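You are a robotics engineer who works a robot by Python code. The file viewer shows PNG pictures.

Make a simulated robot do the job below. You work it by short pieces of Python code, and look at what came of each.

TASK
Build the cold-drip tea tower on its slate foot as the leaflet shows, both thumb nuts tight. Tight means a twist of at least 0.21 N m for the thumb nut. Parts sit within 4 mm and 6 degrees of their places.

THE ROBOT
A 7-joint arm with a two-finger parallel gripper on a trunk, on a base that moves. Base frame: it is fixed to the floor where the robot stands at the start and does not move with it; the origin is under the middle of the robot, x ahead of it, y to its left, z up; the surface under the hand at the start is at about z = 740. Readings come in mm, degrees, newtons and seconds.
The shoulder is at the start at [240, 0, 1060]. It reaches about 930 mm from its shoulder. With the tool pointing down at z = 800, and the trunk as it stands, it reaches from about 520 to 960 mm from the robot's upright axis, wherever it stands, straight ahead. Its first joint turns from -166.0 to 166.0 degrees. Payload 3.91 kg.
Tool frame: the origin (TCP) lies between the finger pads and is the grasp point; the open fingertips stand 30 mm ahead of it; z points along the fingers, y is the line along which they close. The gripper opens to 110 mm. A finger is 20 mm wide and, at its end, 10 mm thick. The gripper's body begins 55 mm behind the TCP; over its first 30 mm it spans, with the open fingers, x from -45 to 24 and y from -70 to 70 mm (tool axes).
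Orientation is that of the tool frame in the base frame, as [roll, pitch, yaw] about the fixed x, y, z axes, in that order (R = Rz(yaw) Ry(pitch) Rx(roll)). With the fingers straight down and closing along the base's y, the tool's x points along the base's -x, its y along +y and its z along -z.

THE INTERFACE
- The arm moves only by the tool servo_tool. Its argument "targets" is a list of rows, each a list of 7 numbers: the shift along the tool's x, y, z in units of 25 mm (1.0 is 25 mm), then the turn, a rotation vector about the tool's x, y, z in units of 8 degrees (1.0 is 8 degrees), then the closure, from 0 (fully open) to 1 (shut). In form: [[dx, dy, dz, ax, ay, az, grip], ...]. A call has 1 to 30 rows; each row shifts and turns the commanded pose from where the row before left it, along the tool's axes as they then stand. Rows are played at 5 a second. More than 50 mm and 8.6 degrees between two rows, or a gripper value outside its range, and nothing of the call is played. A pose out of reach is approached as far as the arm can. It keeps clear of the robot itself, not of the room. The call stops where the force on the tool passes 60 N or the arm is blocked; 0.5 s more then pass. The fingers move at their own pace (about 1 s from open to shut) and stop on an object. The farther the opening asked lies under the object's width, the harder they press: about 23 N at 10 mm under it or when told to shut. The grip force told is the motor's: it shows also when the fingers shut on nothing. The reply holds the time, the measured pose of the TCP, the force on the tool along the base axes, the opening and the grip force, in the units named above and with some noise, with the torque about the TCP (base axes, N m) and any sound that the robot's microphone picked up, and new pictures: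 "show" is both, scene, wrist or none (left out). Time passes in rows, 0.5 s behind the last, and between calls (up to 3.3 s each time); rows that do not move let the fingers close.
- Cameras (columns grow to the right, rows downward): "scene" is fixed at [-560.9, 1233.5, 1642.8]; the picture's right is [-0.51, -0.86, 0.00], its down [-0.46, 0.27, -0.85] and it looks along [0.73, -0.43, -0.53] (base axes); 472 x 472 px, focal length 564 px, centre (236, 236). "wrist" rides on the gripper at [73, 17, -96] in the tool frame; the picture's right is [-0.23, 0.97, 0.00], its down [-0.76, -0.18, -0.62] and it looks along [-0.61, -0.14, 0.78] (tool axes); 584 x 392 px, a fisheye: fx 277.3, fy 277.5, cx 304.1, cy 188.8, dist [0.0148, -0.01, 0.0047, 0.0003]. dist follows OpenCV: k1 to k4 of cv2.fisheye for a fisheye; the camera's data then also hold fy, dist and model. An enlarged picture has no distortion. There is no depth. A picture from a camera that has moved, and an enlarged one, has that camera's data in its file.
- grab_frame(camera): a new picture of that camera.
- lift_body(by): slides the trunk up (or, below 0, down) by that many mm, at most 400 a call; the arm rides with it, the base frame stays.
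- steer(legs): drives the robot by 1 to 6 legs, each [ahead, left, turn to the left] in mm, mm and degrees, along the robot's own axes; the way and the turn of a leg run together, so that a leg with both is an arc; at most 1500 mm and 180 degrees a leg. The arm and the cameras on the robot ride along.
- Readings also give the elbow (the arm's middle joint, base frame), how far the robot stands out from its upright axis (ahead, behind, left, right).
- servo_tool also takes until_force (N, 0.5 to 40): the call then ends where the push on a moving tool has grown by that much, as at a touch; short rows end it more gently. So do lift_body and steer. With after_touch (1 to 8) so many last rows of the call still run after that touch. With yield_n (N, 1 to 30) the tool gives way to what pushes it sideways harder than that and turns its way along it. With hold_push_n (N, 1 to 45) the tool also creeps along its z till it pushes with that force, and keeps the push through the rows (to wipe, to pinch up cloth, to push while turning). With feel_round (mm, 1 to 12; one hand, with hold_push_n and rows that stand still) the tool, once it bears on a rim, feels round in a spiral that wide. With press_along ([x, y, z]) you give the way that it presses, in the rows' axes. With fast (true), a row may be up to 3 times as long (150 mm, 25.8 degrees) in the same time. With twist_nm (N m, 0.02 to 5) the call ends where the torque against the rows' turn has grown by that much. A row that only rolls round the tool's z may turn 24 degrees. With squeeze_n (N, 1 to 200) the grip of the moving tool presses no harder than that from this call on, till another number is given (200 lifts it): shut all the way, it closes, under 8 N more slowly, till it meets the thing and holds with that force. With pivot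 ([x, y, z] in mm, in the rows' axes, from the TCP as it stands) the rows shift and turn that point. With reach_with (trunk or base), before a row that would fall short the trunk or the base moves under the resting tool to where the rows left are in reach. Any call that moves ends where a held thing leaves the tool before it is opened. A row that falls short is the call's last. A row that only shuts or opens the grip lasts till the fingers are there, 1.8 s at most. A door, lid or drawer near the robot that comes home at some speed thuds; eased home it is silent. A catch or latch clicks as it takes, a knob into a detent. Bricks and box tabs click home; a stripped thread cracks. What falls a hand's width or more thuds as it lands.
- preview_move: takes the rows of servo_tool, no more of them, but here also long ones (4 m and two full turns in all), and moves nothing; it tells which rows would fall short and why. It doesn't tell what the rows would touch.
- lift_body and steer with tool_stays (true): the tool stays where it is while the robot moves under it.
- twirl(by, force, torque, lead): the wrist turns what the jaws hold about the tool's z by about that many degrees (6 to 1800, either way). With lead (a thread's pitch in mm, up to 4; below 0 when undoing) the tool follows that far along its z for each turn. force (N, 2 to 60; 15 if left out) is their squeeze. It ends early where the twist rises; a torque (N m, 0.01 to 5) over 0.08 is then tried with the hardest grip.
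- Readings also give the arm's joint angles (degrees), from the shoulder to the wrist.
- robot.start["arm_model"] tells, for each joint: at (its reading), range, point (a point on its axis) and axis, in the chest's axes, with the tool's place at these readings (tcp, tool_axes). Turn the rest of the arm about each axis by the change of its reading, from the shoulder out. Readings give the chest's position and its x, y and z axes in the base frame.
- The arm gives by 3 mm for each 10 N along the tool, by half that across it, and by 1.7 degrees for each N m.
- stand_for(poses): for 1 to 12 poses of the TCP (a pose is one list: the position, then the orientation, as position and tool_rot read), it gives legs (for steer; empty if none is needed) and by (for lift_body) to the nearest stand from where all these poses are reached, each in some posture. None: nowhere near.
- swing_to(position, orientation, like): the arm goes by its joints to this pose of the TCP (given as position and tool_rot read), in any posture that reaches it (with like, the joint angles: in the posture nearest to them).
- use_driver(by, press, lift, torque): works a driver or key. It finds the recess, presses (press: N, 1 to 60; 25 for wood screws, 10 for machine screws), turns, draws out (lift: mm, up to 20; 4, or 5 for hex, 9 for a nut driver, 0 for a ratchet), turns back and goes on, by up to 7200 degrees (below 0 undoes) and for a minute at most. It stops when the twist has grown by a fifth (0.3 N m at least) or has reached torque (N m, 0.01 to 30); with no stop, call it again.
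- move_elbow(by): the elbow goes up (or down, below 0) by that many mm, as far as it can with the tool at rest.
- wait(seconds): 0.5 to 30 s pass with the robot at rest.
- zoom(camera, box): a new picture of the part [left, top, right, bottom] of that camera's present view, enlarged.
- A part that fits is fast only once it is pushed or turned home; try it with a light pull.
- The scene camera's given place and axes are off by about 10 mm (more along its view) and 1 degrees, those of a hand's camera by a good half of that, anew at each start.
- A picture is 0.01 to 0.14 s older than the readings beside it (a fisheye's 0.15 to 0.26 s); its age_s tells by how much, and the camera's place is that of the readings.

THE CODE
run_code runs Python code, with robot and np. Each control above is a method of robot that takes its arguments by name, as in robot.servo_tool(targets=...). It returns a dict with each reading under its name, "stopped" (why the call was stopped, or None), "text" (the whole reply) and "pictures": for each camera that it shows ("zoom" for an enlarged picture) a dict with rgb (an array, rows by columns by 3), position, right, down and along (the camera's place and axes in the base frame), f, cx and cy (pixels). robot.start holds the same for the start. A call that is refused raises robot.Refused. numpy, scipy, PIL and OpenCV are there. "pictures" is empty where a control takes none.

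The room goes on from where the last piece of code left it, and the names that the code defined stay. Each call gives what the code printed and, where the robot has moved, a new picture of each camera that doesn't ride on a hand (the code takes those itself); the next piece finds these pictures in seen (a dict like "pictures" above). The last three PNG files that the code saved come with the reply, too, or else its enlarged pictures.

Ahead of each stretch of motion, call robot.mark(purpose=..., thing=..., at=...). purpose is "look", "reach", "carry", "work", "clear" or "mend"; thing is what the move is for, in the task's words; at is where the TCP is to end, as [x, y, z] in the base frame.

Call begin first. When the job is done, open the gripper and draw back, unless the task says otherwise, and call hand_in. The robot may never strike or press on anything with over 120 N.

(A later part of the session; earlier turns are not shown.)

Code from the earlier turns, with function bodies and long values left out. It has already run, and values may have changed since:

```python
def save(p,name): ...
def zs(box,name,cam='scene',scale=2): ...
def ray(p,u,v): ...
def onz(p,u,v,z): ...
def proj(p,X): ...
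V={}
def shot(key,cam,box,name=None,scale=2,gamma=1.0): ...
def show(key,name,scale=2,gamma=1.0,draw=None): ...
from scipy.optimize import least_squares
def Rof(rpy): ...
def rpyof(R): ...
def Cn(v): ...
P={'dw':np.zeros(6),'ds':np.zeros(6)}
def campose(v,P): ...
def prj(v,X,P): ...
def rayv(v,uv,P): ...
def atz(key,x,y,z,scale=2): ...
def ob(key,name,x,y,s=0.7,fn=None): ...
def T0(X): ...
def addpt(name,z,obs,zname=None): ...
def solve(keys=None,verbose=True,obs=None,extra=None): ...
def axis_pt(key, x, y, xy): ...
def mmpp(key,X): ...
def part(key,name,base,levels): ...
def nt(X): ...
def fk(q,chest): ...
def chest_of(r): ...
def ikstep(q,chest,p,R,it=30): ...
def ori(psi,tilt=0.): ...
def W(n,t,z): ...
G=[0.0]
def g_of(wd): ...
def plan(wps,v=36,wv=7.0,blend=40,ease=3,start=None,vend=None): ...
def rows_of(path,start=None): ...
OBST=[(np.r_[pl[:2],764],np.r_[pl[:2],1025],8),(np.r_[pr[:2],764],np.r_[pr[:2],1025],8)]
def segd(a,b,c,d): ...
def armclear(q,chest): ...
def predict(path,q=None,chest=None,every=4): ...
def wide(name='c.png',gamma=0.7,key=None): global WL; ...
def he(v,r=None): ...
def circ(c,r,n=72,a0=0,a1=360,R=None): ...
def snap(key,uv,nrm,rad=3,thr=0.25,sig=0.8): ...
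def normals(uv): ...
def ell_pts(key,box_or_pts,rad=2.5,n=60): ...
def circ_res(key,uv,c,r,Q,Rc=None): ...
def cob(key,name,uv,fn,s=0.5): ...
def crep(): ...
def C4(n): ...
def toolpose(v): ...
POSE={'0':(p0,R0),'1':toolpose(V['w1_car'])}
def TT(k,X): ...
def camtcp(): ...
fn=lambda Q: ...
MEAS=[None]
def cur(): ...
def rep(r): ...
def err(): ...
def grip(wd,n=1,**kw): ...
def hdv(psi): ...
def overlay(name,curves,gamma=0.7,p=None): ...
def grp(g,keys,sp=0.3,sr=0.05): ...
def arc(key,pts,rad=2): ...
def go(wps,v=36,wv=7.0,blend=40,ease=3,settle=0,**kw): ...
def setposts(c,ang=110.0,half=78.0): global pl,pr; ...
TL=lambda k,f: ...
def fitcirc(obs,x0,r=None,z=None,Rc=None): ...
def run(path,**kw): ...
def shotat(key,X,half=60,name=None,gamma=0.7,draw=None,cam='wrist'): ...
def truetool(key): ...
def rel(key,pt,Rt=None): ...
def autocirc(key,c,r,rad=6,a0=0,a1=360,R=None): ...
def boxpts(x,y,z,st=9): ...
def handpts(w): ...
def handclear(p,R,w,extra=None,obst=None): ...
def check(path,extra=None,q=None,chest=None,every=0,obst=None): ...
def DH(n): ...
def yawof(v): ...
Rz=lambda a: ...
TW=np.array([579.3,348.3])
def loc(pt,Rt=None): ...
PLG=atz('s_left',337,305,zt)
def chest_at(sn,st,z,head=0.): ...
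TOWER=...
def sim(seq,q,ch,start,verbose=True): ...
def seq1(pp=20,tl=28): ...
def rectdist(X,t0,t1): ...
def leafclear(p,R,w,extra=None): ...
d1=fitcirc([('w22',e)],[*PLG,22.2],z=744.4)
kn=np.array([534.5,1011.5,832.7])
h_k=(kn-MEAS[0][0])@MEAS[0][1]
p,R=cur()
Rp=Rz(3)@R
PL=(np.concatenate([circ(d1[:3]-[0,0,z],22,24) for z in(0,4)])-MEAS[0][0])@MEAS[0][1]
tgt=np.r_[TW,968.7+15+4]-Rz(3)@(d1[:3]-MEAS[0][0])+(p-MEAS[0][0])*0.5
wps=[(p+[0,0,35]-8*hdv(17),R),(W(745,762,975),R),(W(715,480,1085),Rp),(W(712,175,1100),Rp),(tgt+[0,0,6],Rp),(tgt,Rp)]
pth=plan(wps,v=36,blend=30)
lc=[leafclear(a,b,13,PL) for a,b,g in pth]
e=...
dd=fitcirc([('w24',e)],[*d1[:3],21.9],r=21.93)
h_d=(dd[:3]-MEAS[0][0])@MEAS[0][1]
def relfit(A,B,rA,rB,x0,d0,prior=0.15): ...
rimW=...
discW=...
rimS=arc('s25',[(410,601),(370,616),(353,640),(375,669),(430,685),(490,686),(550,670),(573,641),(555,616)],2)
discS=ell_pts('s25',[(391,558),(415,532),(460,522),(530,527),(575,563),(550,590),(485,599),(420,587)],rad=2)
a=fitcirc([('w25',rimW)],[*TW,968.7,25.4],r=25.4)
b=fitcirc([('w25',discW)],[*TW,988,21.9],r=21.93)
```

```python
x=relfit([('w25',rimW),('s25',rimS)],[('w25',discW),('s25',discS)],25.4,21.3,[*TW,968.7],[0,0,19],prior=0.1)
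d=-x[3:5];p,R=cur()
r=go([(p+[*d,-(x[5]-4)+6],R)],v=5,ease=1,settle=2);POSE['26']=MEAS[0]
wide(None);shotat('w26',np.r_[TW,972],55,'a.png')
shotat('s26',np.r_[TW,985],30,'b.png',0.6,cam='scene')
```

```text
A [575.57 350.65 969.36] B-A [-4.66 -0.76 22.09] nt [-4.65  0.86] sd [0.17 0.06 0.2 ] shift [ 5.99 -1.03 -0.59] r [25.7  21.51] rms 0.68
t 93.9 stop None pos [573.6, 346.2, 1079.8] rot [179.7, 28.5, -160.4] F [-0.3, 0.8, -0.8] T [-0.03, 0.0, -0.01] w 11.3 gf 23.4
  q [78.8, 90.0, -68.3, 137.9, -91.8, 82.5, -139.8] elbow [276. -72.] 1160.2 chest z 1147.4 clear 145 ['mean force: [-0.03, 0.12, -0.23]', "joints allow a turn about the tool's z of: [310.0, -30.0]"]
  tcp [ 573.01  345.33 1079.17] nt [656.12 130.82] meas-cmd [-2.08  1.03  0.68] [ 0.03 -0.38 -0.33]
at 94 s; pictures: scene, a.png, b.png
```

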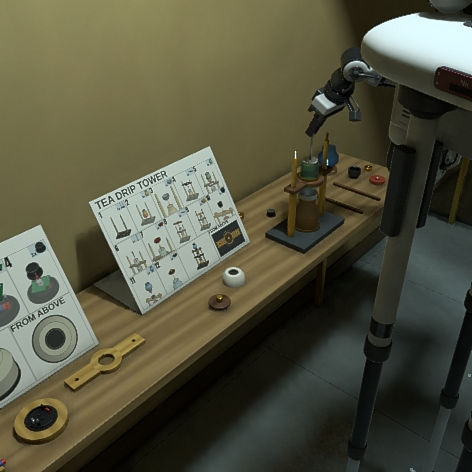

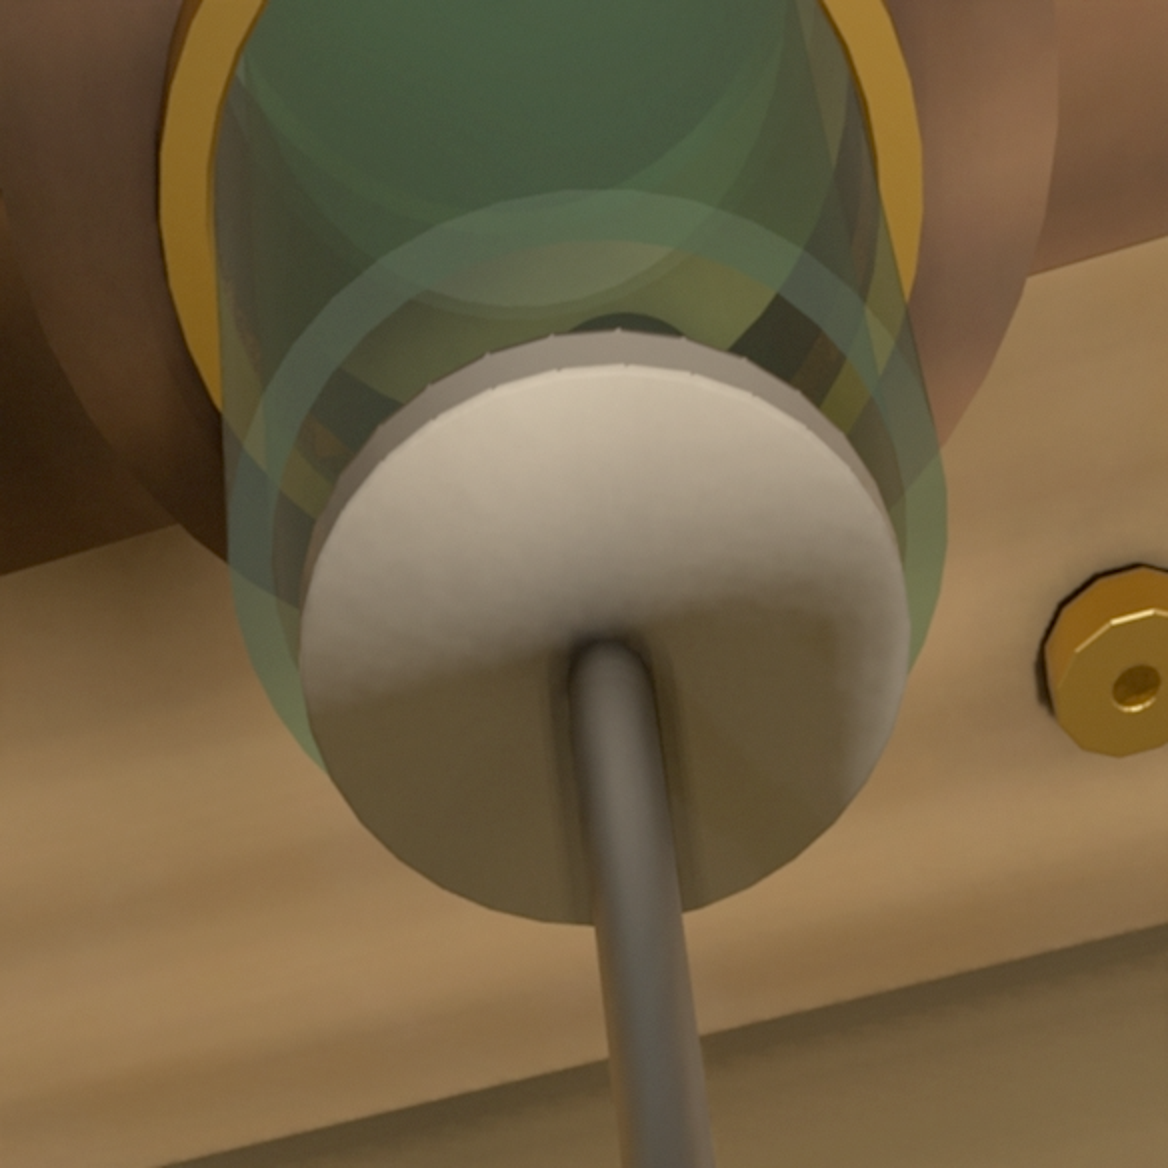

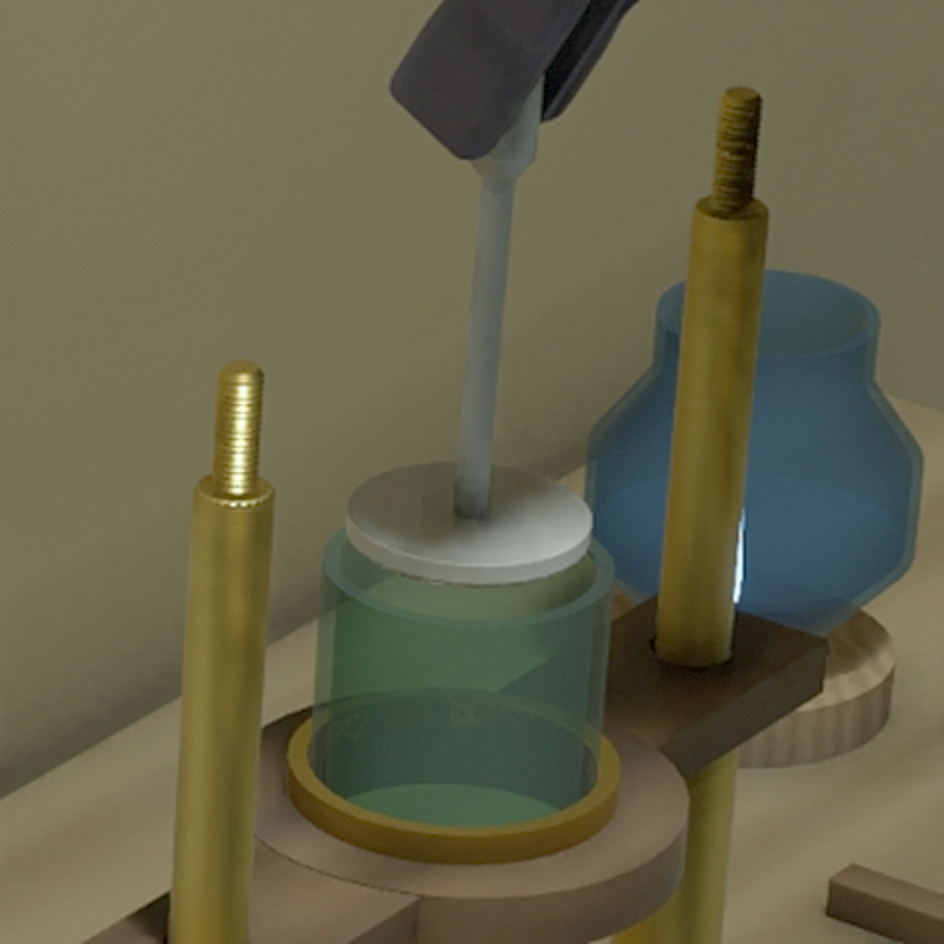

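```python
p,R=cur()
path=[(p+[0,0,-z],R,G[0]) for z in [2,4,6,8,11]+list(np.arange(16,72,5))+[74,76.5,79,81.5,84]]
r=run(path,until_force=3)
print('travel',MEAS[0][0][2]-POSE['26'][0][2],r['position'][2]-1079.8)
shotat('s27',np.r_[TW,945],36,'a.png',0.6,cam='scene');wide()
```

```text
t 98.5 stop stopped in row 20: the force on the tool changed by as much as was asked; the commanded pose now lies on the row's line, as far along as the tool got pos [573.9, 345.7, 1003.8] rot [179.8, 28.5, -160.4] F [0.3, -0.2, 1.2] T [-0.02, 0.01, 0.04] w 11.3 gf 23.4
  q [80.7, 84.7, -80.1, 140.9, -103.8, 78.4, -139.6] elbow [269. -72.] 1116.5 chest z 1144.5 clear 86 ["joints allow a turn about the tool's z of: [320.0, -30.0]", "stopped in row 20: the force on the tool changed by as much as was asked; the commanded pose now lies on the row's line, as far along as the tool got"]
  tcp [ 573.45  345.91 1005.4 ] nt [656.72 131.21] meas-cmd [-1.64  1.61  0.  ] [-0.05 -0.36 -0.19]
travel -73.76200044973632 -76.0
at 98 s; pictures: scene, a.png, c.png
```

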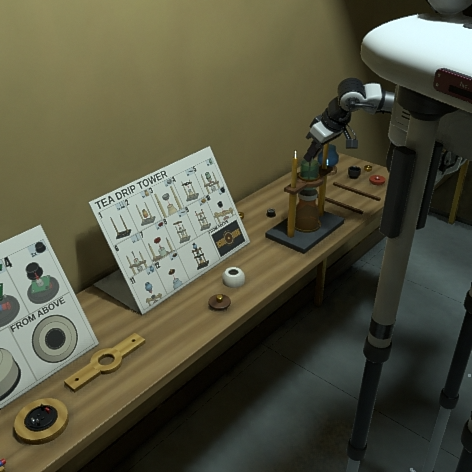

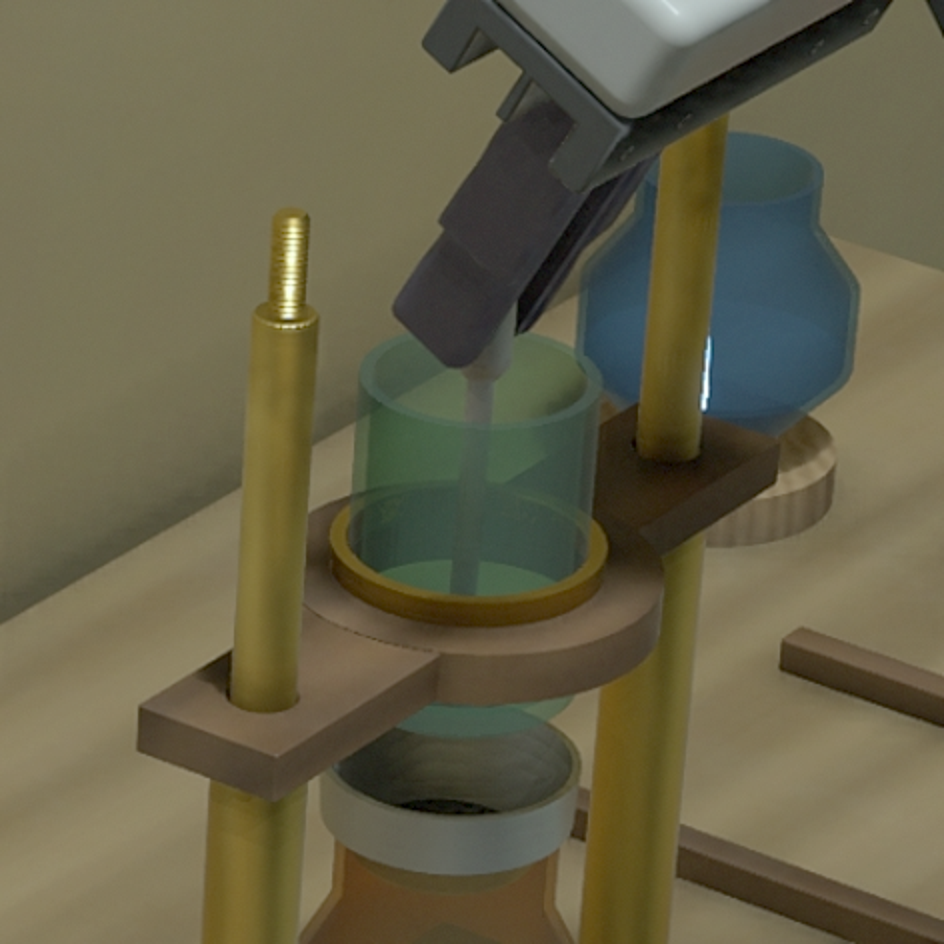

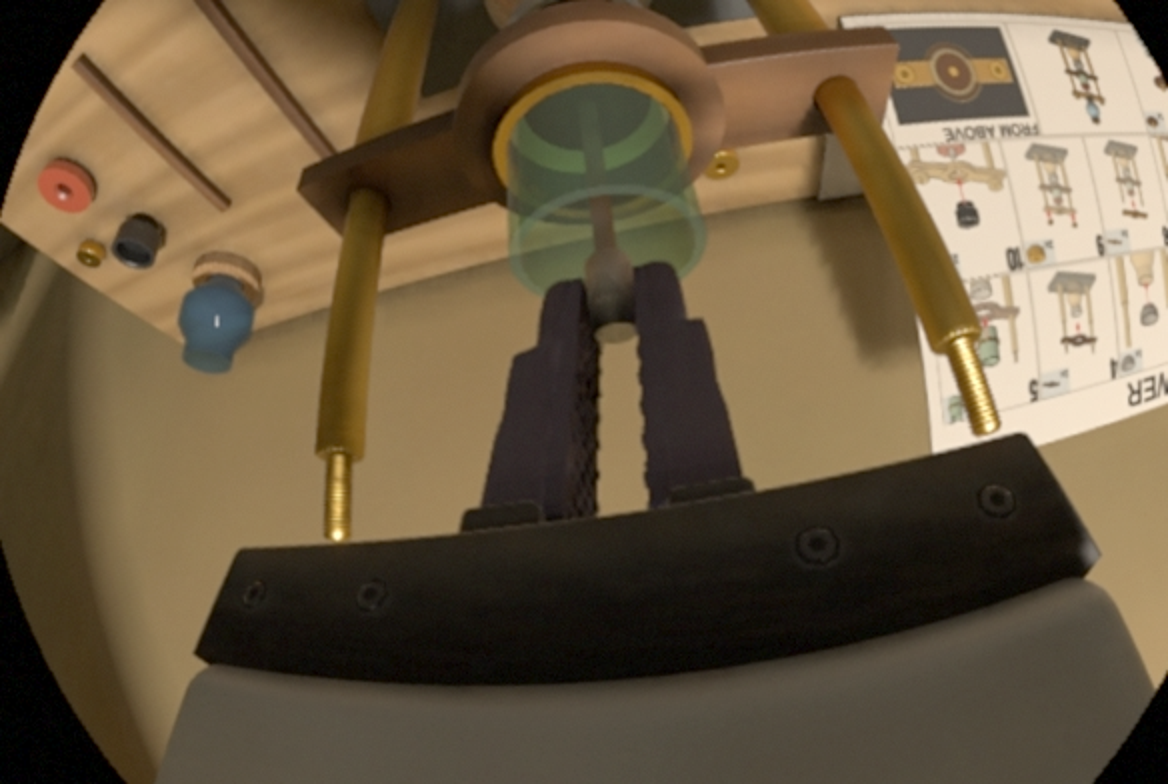

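```python
shotat('s27b',np.r_[TW,900],14,'a.png',0.5,cam='scene')
shotat('w27',np.r_[TW,915],45,'b.png',0.5)
print('disc top z',TT('25',h_d)[2],'now',MEAS[0][0]+MEAS[0][1]@h_d)
for n,xy in dict(rim=(481,380),bottom=(452,690),knoblow=(486,365)).items(): print(n,axis_pt('s27',*xy,TW+[1,-1]))
show('s19','c.png',gamma=0.5)
```

```text
disc top z 987.8390865570739 now [583.13 349.76 901.34]
rim (np.float64(966.0126730384203), array(-0.41))
bottom (np.float64(891.5074148980724), array(1.44))
knoblow (np.float64(969.5656412256884), array(-1.25))
at 98 s; pictures: a.png, b.png, c.png
```

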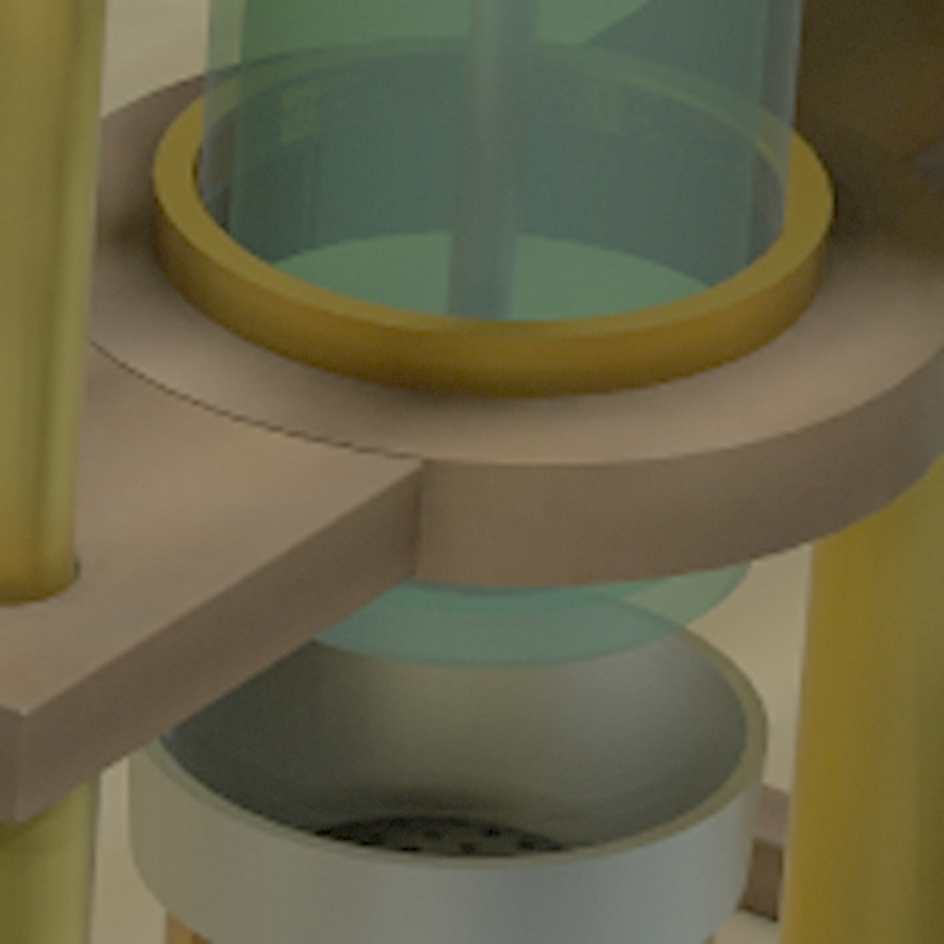

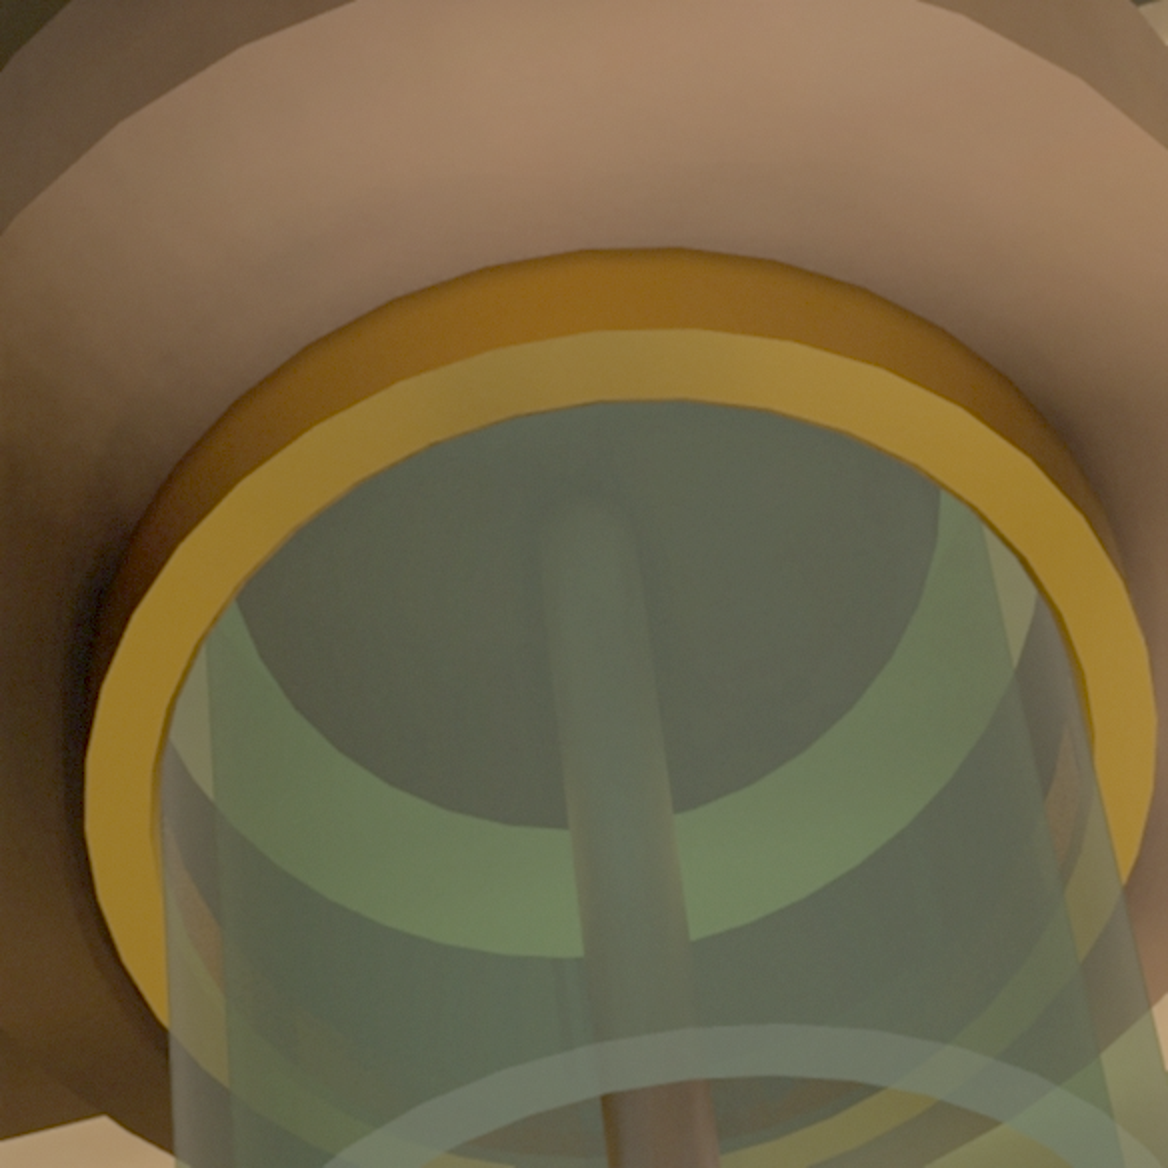

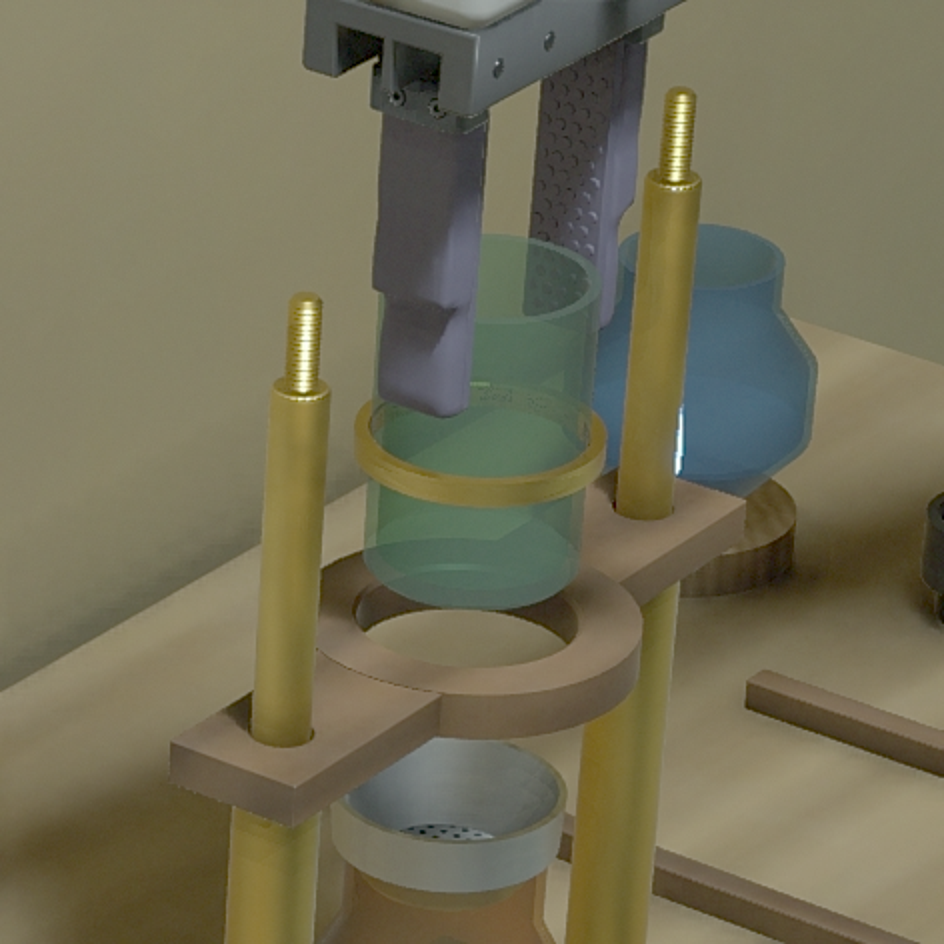

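```python
OBST[:]=TOWER+[(np.r_[TW,950],np.r_[TW,985],7)]
RED=np.array([717.,-56,753]);Rr=ori(-88,0);tcp_r=RED+[0,0,21.5]
p,R=cur();G0=G[0];G[0]=g_of(34)
wps=[(p-35*R[:,2]+[0,0,10],R,34),(W(640,95,1085),ori(5,22)),(W(645,-70,1060),ori(-35,10),60),(tcp_r+[0,0,95],ori(-82,0),76),(tcp_r+[0,0,45],Rr,76)]
pth=plan(wps,v=38,wv=7.5,blend=35);check(pth,every=5);G[0]=G0
print(robot.preview_move(targets=rows_of(pth))['text'])
```

```text
rows 21 hand clear [ -4  13  31  25  24  26  12  21  47  74  94  84  90 111 141 174 200 218 227 227 227]
0 nt [655. 129.] 1011 q [  81.   85.  -79.  141. -102.   79. -140.] elbow [265. -71.] 1121 clear 91 err 0.000
5 nt [641.  60.] 1080 q [  82.   95.  -70.  130.  -88.   90. -127.] elbow [261. -69.] 1187 clear 138 err 0.000
10 nt [646. -88.] 1044 q [  80.   96.  -79.  106.  -90.   95. -115.] elbow [271. -70.] 1186 clear 142 err 0.000
15 nt [ 653. -232.] 923 q [  72.   87.  -89.   74.  -96.   89. -110.] elbow [320. -72.] 1126 clear 212 err 0.000
20 nt [ 656. -296.] 820 q [  61.   79.  -91.   44.  -97.   82. -109.] elbow [390. -56.] 1078 clear 202 err 0.000
min clear 91
every row is in reach
at 98 s; pictures: scene
```

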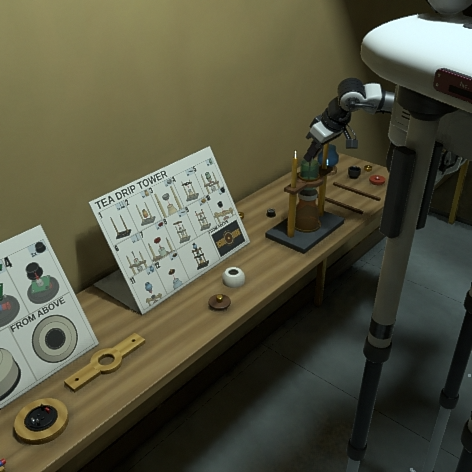

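```python
wps=[(p-35*R[:,2]+[0,0,10],R,34),(W(635,95,1095),ori(5,22)),(W(635,-70,1070),ori(-35,10),60),(tcp_r+[0,0,95],ori(-82,0),76),(tcp_r+[0,0,45],Rr,76)]
robot.mark(purpose='clear',thing='plunger',at=[float(x) for x in wps[0][0]])
r=grip(34,1)
robot.mark(purpose='reach',thing='red lid',at=[float(x) for x in tcp_r])
r=go(wps,v=38,wv=7.5,blend=35,settle=2);POSE['28']=MEAS[0]
wide();shotat('w28',RED,60,'a.png',draw=[circ(RED,27.9)])
shotat('s28',np.r_[TW,945],36,'b.png',0.6,cam='scene')
```

```text
t 99.2 stop None pos [573.9, 345.7, 1003.8] rot [179.8, 28.5, -160.4] F [-0.7, -0.8, -0.2] T [0.0, 0.05, -0.02] w 33.9 gf 0.0
  q [80.7, 84.7, -80.1, 140.9, -103.8, 78.4, -139.5] elbow [269. -72.] 1116.5 chest z 1144.5 clear 86 ['mean force: [0.19, -0.3, 0.48]', "joints allow a turn about the tool's z of: [320.0, -30.0]"]
  tcp [ 573.45  345.9  1005.39] nt [656.72 131.2 ] meas-cmd [-1.65  1.6  -0.02] [-0.06 -0.36 -0.19]
t 104.2 stop None pos [715.6, -54.1, 818.3] rot [179.7, 0.0, 92.2] F [0.4, 0.1, -0.1] T [-0.02, -0.01, 0.03] w 75.9 gf 0.1
  q [61.3, 79.5, -91.6, 44.4, -96.2, 81.1, -108.5] elbow [388. -55.] 1080.0 chest z 1146.8 clear 203 ['mean force: [0.19, -0.08, -0.31]', "joints allow a turn about the tool's z of: [280.0, -60.0]"]
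  tcp [713.61 -55.63 817.96] nt [ 652.57 -294.07] meas-cmd [-3.39  0.37 -1.54] [-0.04 -0.35  0.03]
at 104 s; pictures: scene, c.png, a.png, b.png
```

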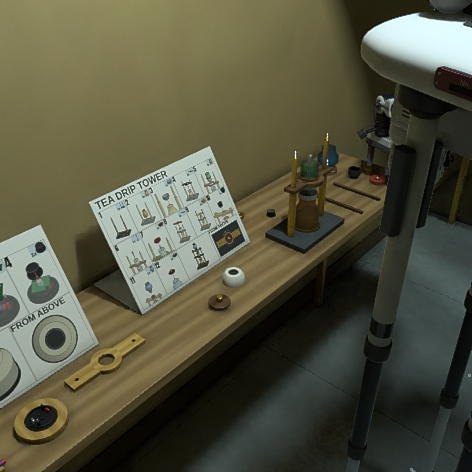

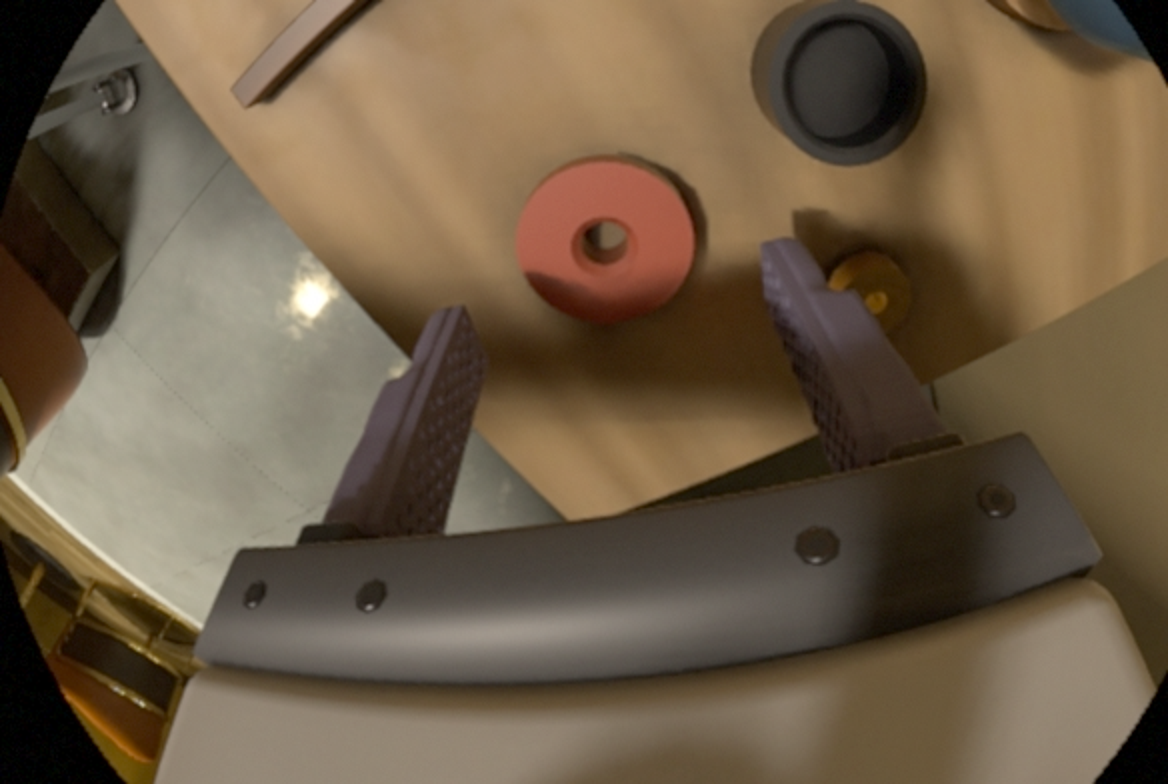

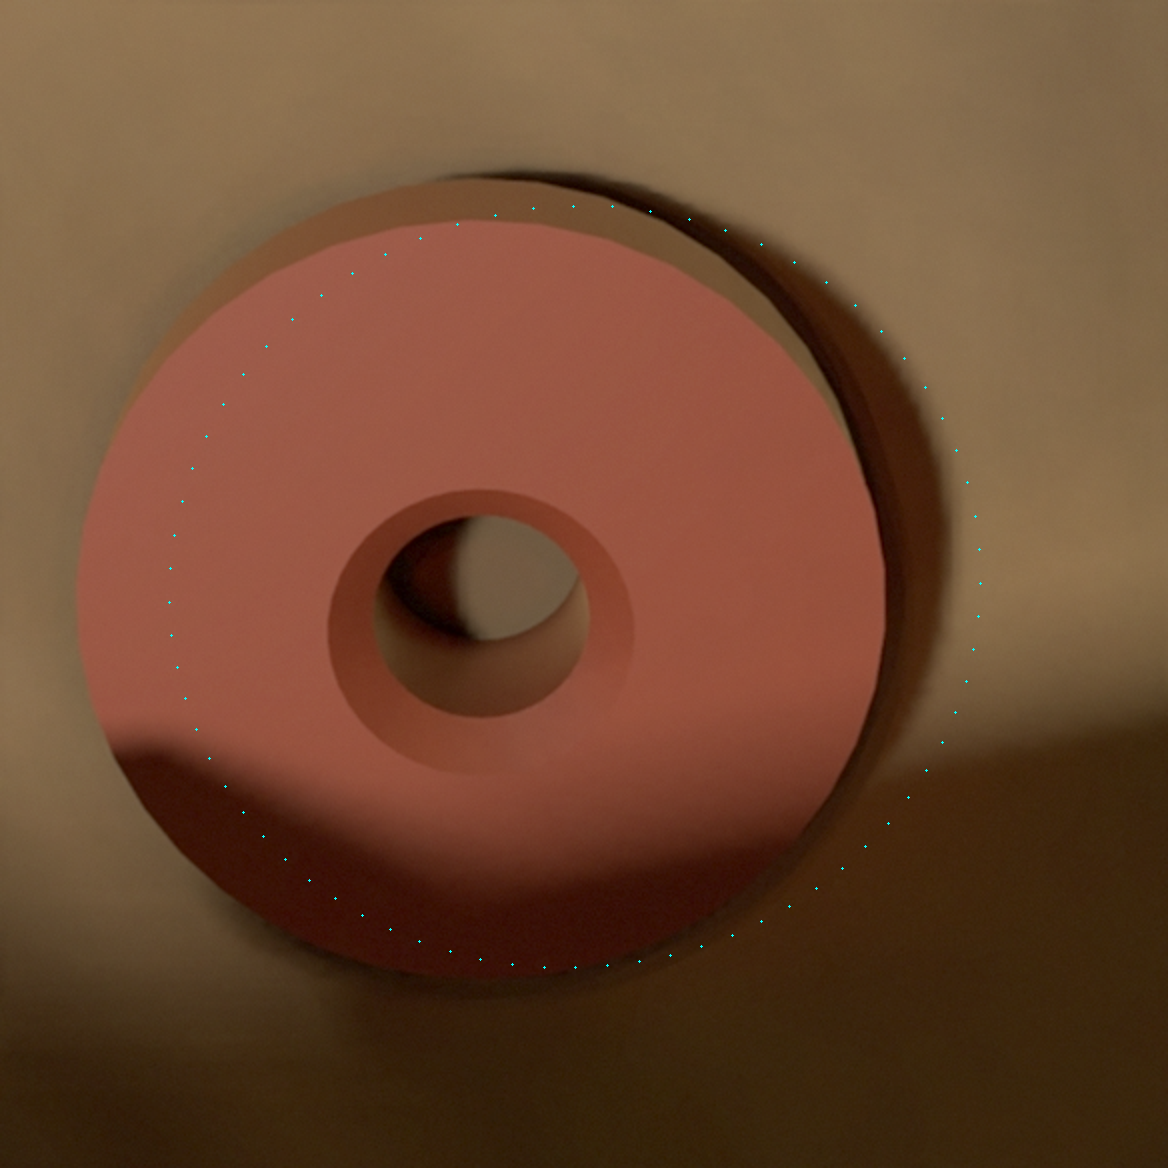

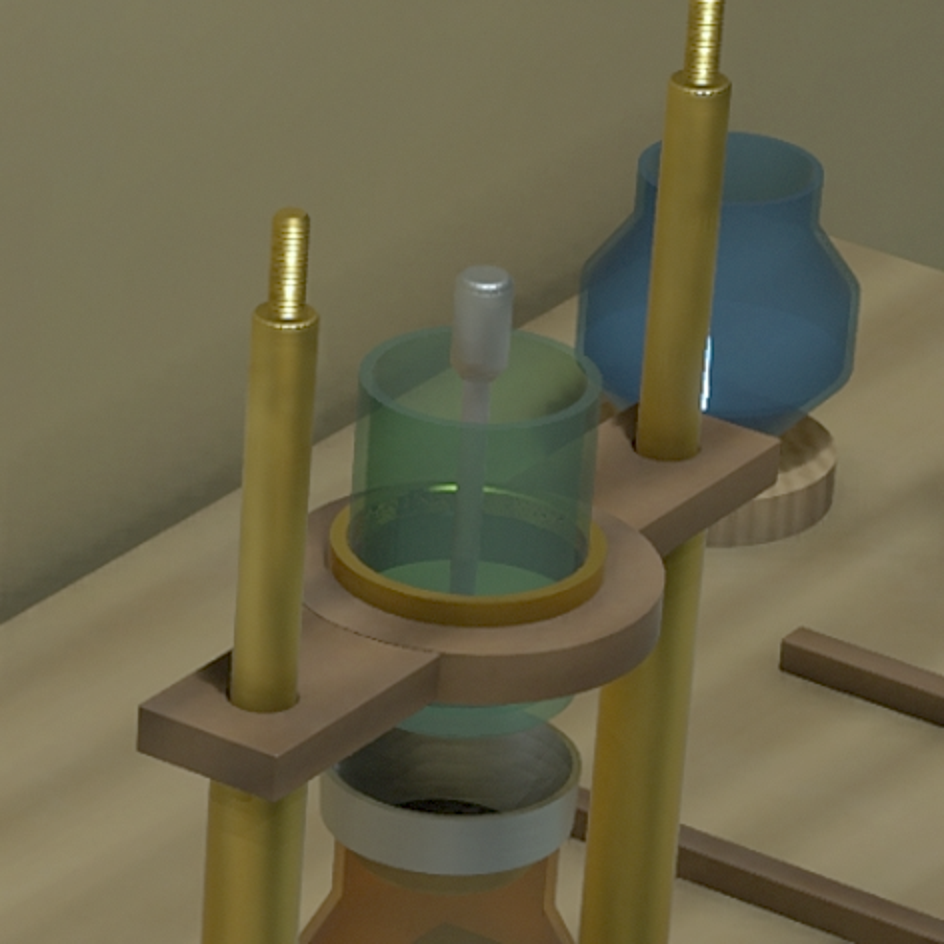

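```python
e=ell_pts('w28',[(76,595),(130,415),(260,280),(480,219),(680,275),(830,415),(886,595),(800,835),(620,960),(470,979),(250,908),(120,765)],rad=3)
rr=fitcirc([('w28',e)],[*RED,27.9],z=753);rr2=fitcirc([('w28',e)],[*RED,27.9],r=27.9)
hole=fitcirc([('w28',ell_pts('w28',[(373,618),(405,545),(482,515),(560,545),(590,618),(558,690),(482,717),(405,690)],rad=3))],[*rr[:3],7.6],z=750)
shotat('w28c',P['cup'],55,'a.png',0.55);shotat('w28n',P['nut1'],30)
tcp_r=np.r_[rr[:2],753+21.5]
pc,Rc=loc(tcp_r,Rr)
r=go([(pc+[0,0,16],Rc,72)],v=14,ease=1)
r=go([(pc,Rc)],v=4,ease=0,until_force=4,settle=1)
wide();shotat('s29',RED,25,'b.png',0.55,cam='scene')
```

```text
fit [710.47 -55.58 753.    27.92] rms 0.32 n 58
   fit [710.48 -55.53 753.1   27.9 ] rms 0.32 n 58
   fit [710.49 -55.57 750.     7.58] rms 0.18 n 60
t 105.4 stop None pos [712.6, -56.9, 791.0] rot [-179.9, -0.2, 92.0] F [-0.5, -0.7, 0.5] T [-0.01, 0.0, 0.01] w 72.5 gf 0.1
  q [60.2, 77.5, -92.3, 41.5, -96.6, 79.3, -110.1] elbow [392. -51.] 1067.4 chest z 1146.8 clear 197 ["joints allow a turn about the tool's z of: [280.0, -60.0]"]
  tcp [711.36 -56.69 791.02] nt [ 650.1 -294.3] meas-cmd [-2.51 -0.75 -1.02] [ 0.21 -0.24  0.18]
t 106.9 stop None pos [712.6, -55.2, 775.2] rot [-179.9, -0.2, 92.0] F [0.4, -0.2, -0.2] T [0.04, 0.01, -0.02] w 72.5 gf 0.0
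  q [59.3, 76.3, -92.6, 39.8, -96.8, 78.1, -110.8] elbow [400. -48.] 1061.6 chest z 1146.8 clear 193 ["joints allow a turn about the tool's z of: [280.0, -60.0]"]
  tcp [711.58 -55.43 775.79] nt [ 650.74 -293.19] meas-cmd [-2.29  0.52 -0.25] [ 0.22 -0.28 -0.01]
at 107 s; pictures: scene, a.png, c.png, b.png
```

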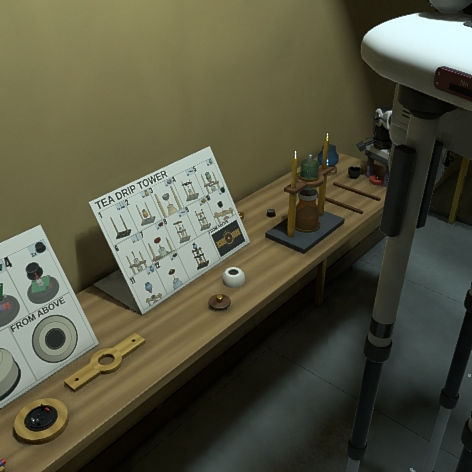

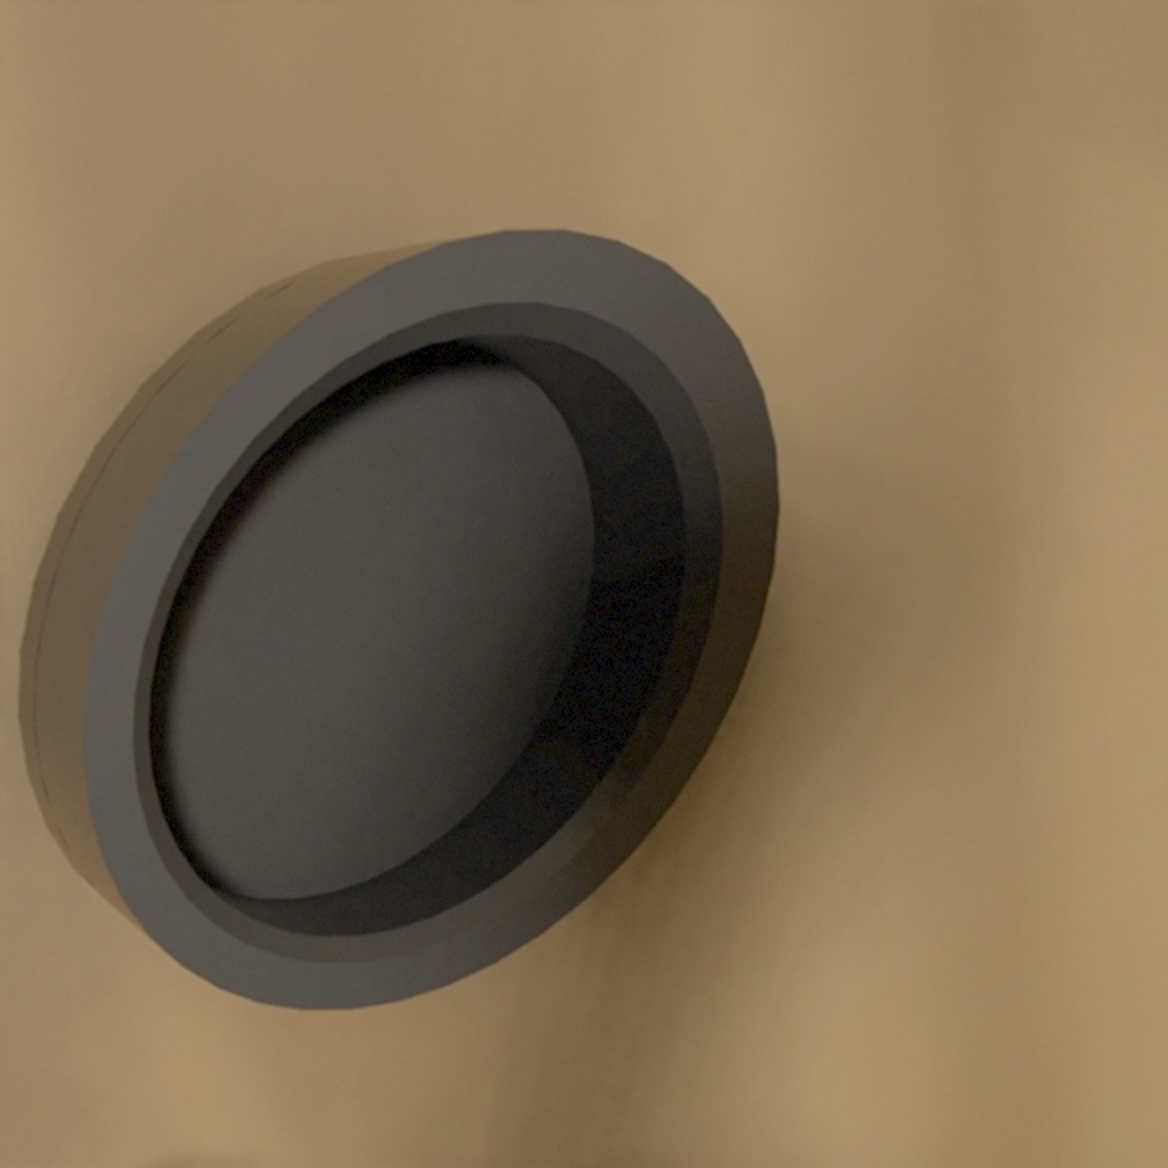

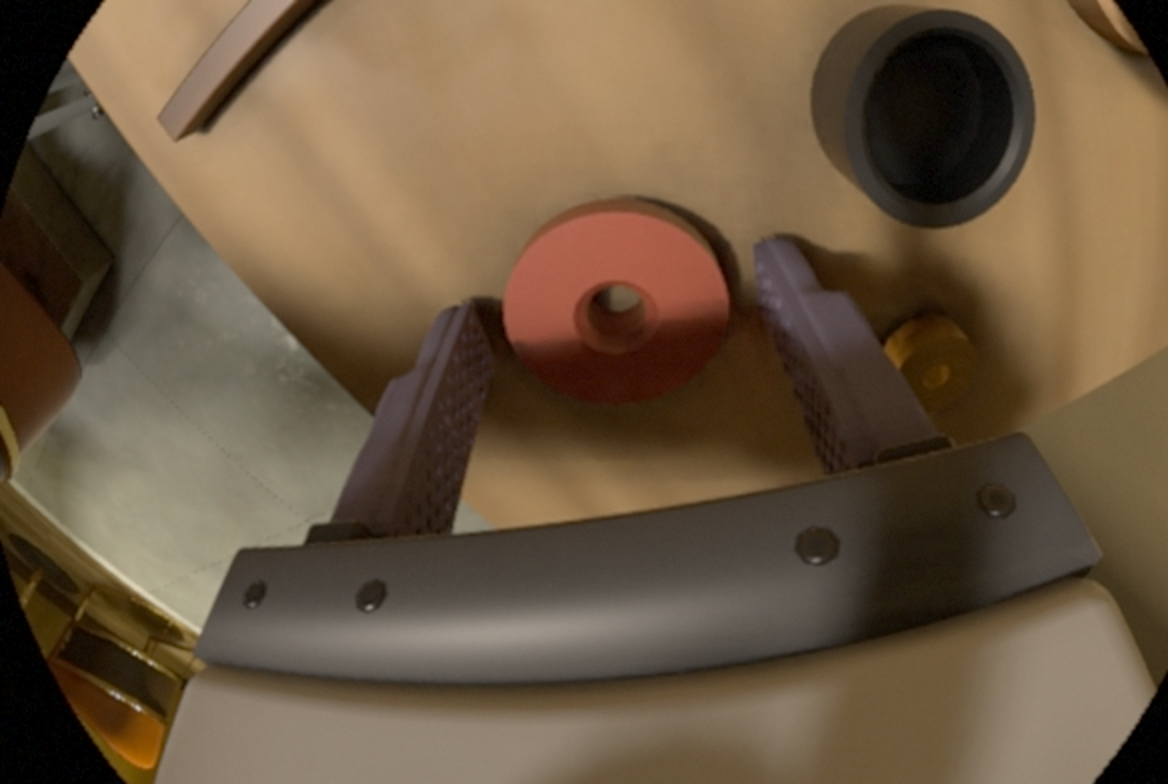

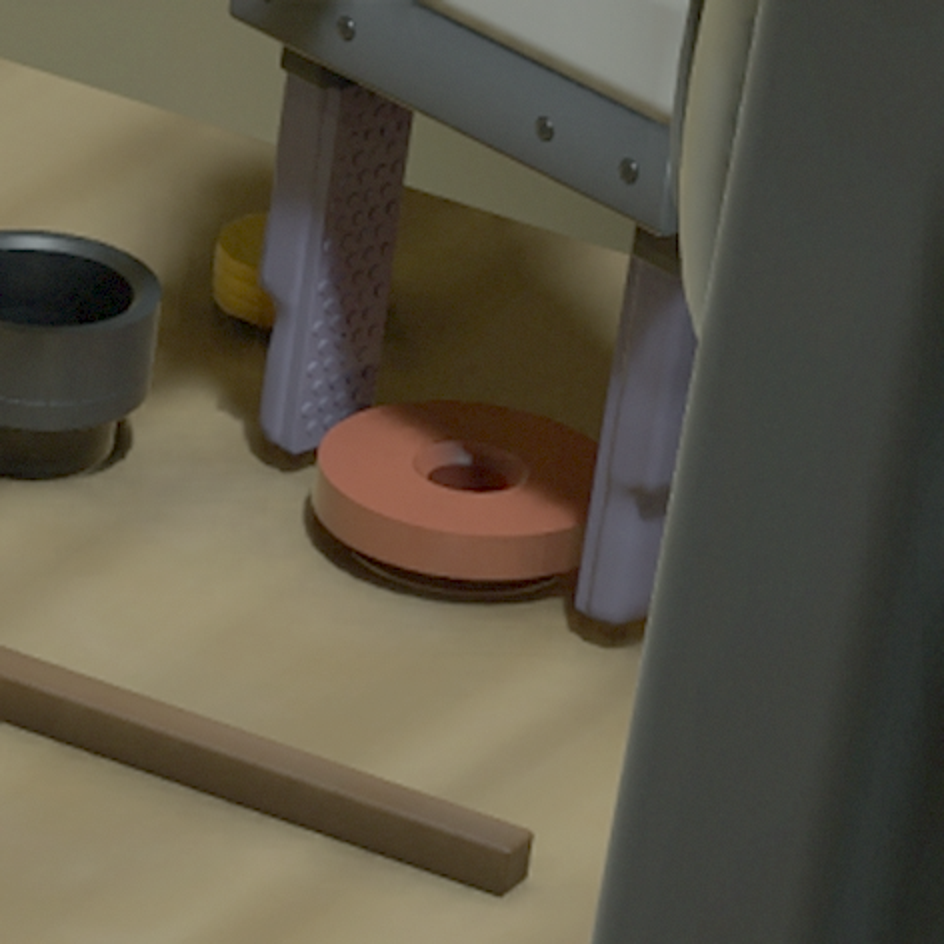

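```python
r=grip(35,2);wide(None);POSE['30']=MEAS[0]
shotat('w30',rr[:3],75)
e=ell_pts('w30',autocirc('w30',np.r_[MEAS[0][0][:2],rr[2]],27.9,10)*2,rad=3);r3=fitcirc([('w30',e)],[*rr[:3],27.9],r=27.9)
show('w30','a.png',gamma=.6,draw=[(e-.5,'red')])
h_r=(r3[:3]-MEAS[0][0])@MEAS[0][1];print(h_r)
if abs(h_r[0])>3 or abs(h_r[2]-22)>3: h_r=np.array([0,0,22.])
p,R=cur();Rp=Rz(98)@R
LID=np.concatenate([circ([h_r[0],0,h_r[2]+z],28,24) for z in(0,14)])
TWm=TW+[1.5,1.0]
tgt=np.r_[TWm,988+10+14.5]-Rp@h_r+(p-MEAS[0][0])*0.5
wps=[(p+[0,0,90],R),(W(655,-90,1075),Rz(55)@R),(W(660,40,1098),Rz(88)@R),(tgt+[0,0,55],Rp),(tgt,Rp)]
pth=plan(wps,v=38,wv=7.5,blend=30);check(pth,LID,every=6)
c=min(handclear(a,b,56,LID) for a,b,g_ in pth[:-2]);pv=robot.preview_move(targets=rows_of(pth))['text'];print(pv)
robot.mark(purpose='carry',thing='red lid',at=[float(x) for x in tgt-[0,0,38]])
if c>12 and 52<r['gripper_width']<58 and pv.startswith('every'):
    r=go(wps,v=38,wv=7.5,blend=30,settle=2);POSE['31']=MEAS[0]
    wide();shotat('w31',np.r_[TW,995],80,'a.png')
    shotat('s31',np.r_[TW,990],25,'b.png',0.6,cam='scene')
```

```text
t 108.0 stop None pos [712.6, -55.3, 775.2] rot [-179.9, -0.2, 92.0] F [-0.7, 0.2, -0.2] T [0.01, 0.0, -0.01] w 53.1 gf 22.6
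  q [59.3, 76.3, -92.6, 39.8, -96.8, 78.0, -110.8] elbow [400. -48.] 1061.6 chest z 1146.8 clear 193 ['mean force: [0.23, 0.1, -0.03]', "joints allow a turn about the tool's z of: [280.0, -60.0]"]
  tcp [711.6  -55.41 775.78] nt [ 650.76 -293.18] meas-cmd [-2.27  0.53 -0.26] [ 0.22 -0.29 -0.02]
   fit [711.1  -55.54 754.35  27.9 ] rms 0.42 n 52
[-0.21 -0.48 21.43]
rows 22 hand clear [226 226 227 223 209 190 163 137 119 114 122 108  81  55  33  26  33  26  40  39  23  17]
0 nt [ 653. -294.] 782 q [  59.   77.  -92.   39.  -97.   79. -111.] elbow [402. -47.] 1064 clear 192 err 0.000
6 nt [ 654. -216.] 946 q [  72.   89.  -88.   74.  -92.   92. -111.] elbow [324. -71.] 1142 clear 214 err 0.000
12 nt [656. -59.] 1080 q [  75.   98.  -76.  100.  -80.  102. -128.] elbow [305. -67.] 1205 clear 165 err 0.000
18 nt [665. 124.] 1082 q [  65.   98.  -73.  119.  -74.  101. -132.] elbow [365. -61.] 1209 clear 147 err 0.000
21 nt [666. 132.] 1034 q [  65.   95.  -78.  122.  -79.   98. -131.] elbow [367. -63.] 1186 clear 106 err 0.000
min clear 106
every row is in reach
t 112.9 stop None pos [581.1, 349.9, 1031.9] rot [-179.8, 0.0, -170.2] F [0.4, -0.2, -0.6] T [-0.01, 0.01, -0.03] w 53.1 gf 22.9
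  q [65.6, 100.6, -80.7, 122.4, -76.3, 92.2, -132.1] elbow [361. -61.] 1216.3 chest z 1144.1 clear 105 ['mean force: [-0.07, 0.03, -1.06]', "joints allow a turn about the tool's z of: [310.0, -40.0]"]
  tcp [ 581.07  350.56 1031.77] nt [665.46 133.  ] meas-cmd [-0.57  0.95 -2.28] [ 0.23 -0.04 -0.21]
at 113 s; pictures: scene, c.png, a.png, b.png
```

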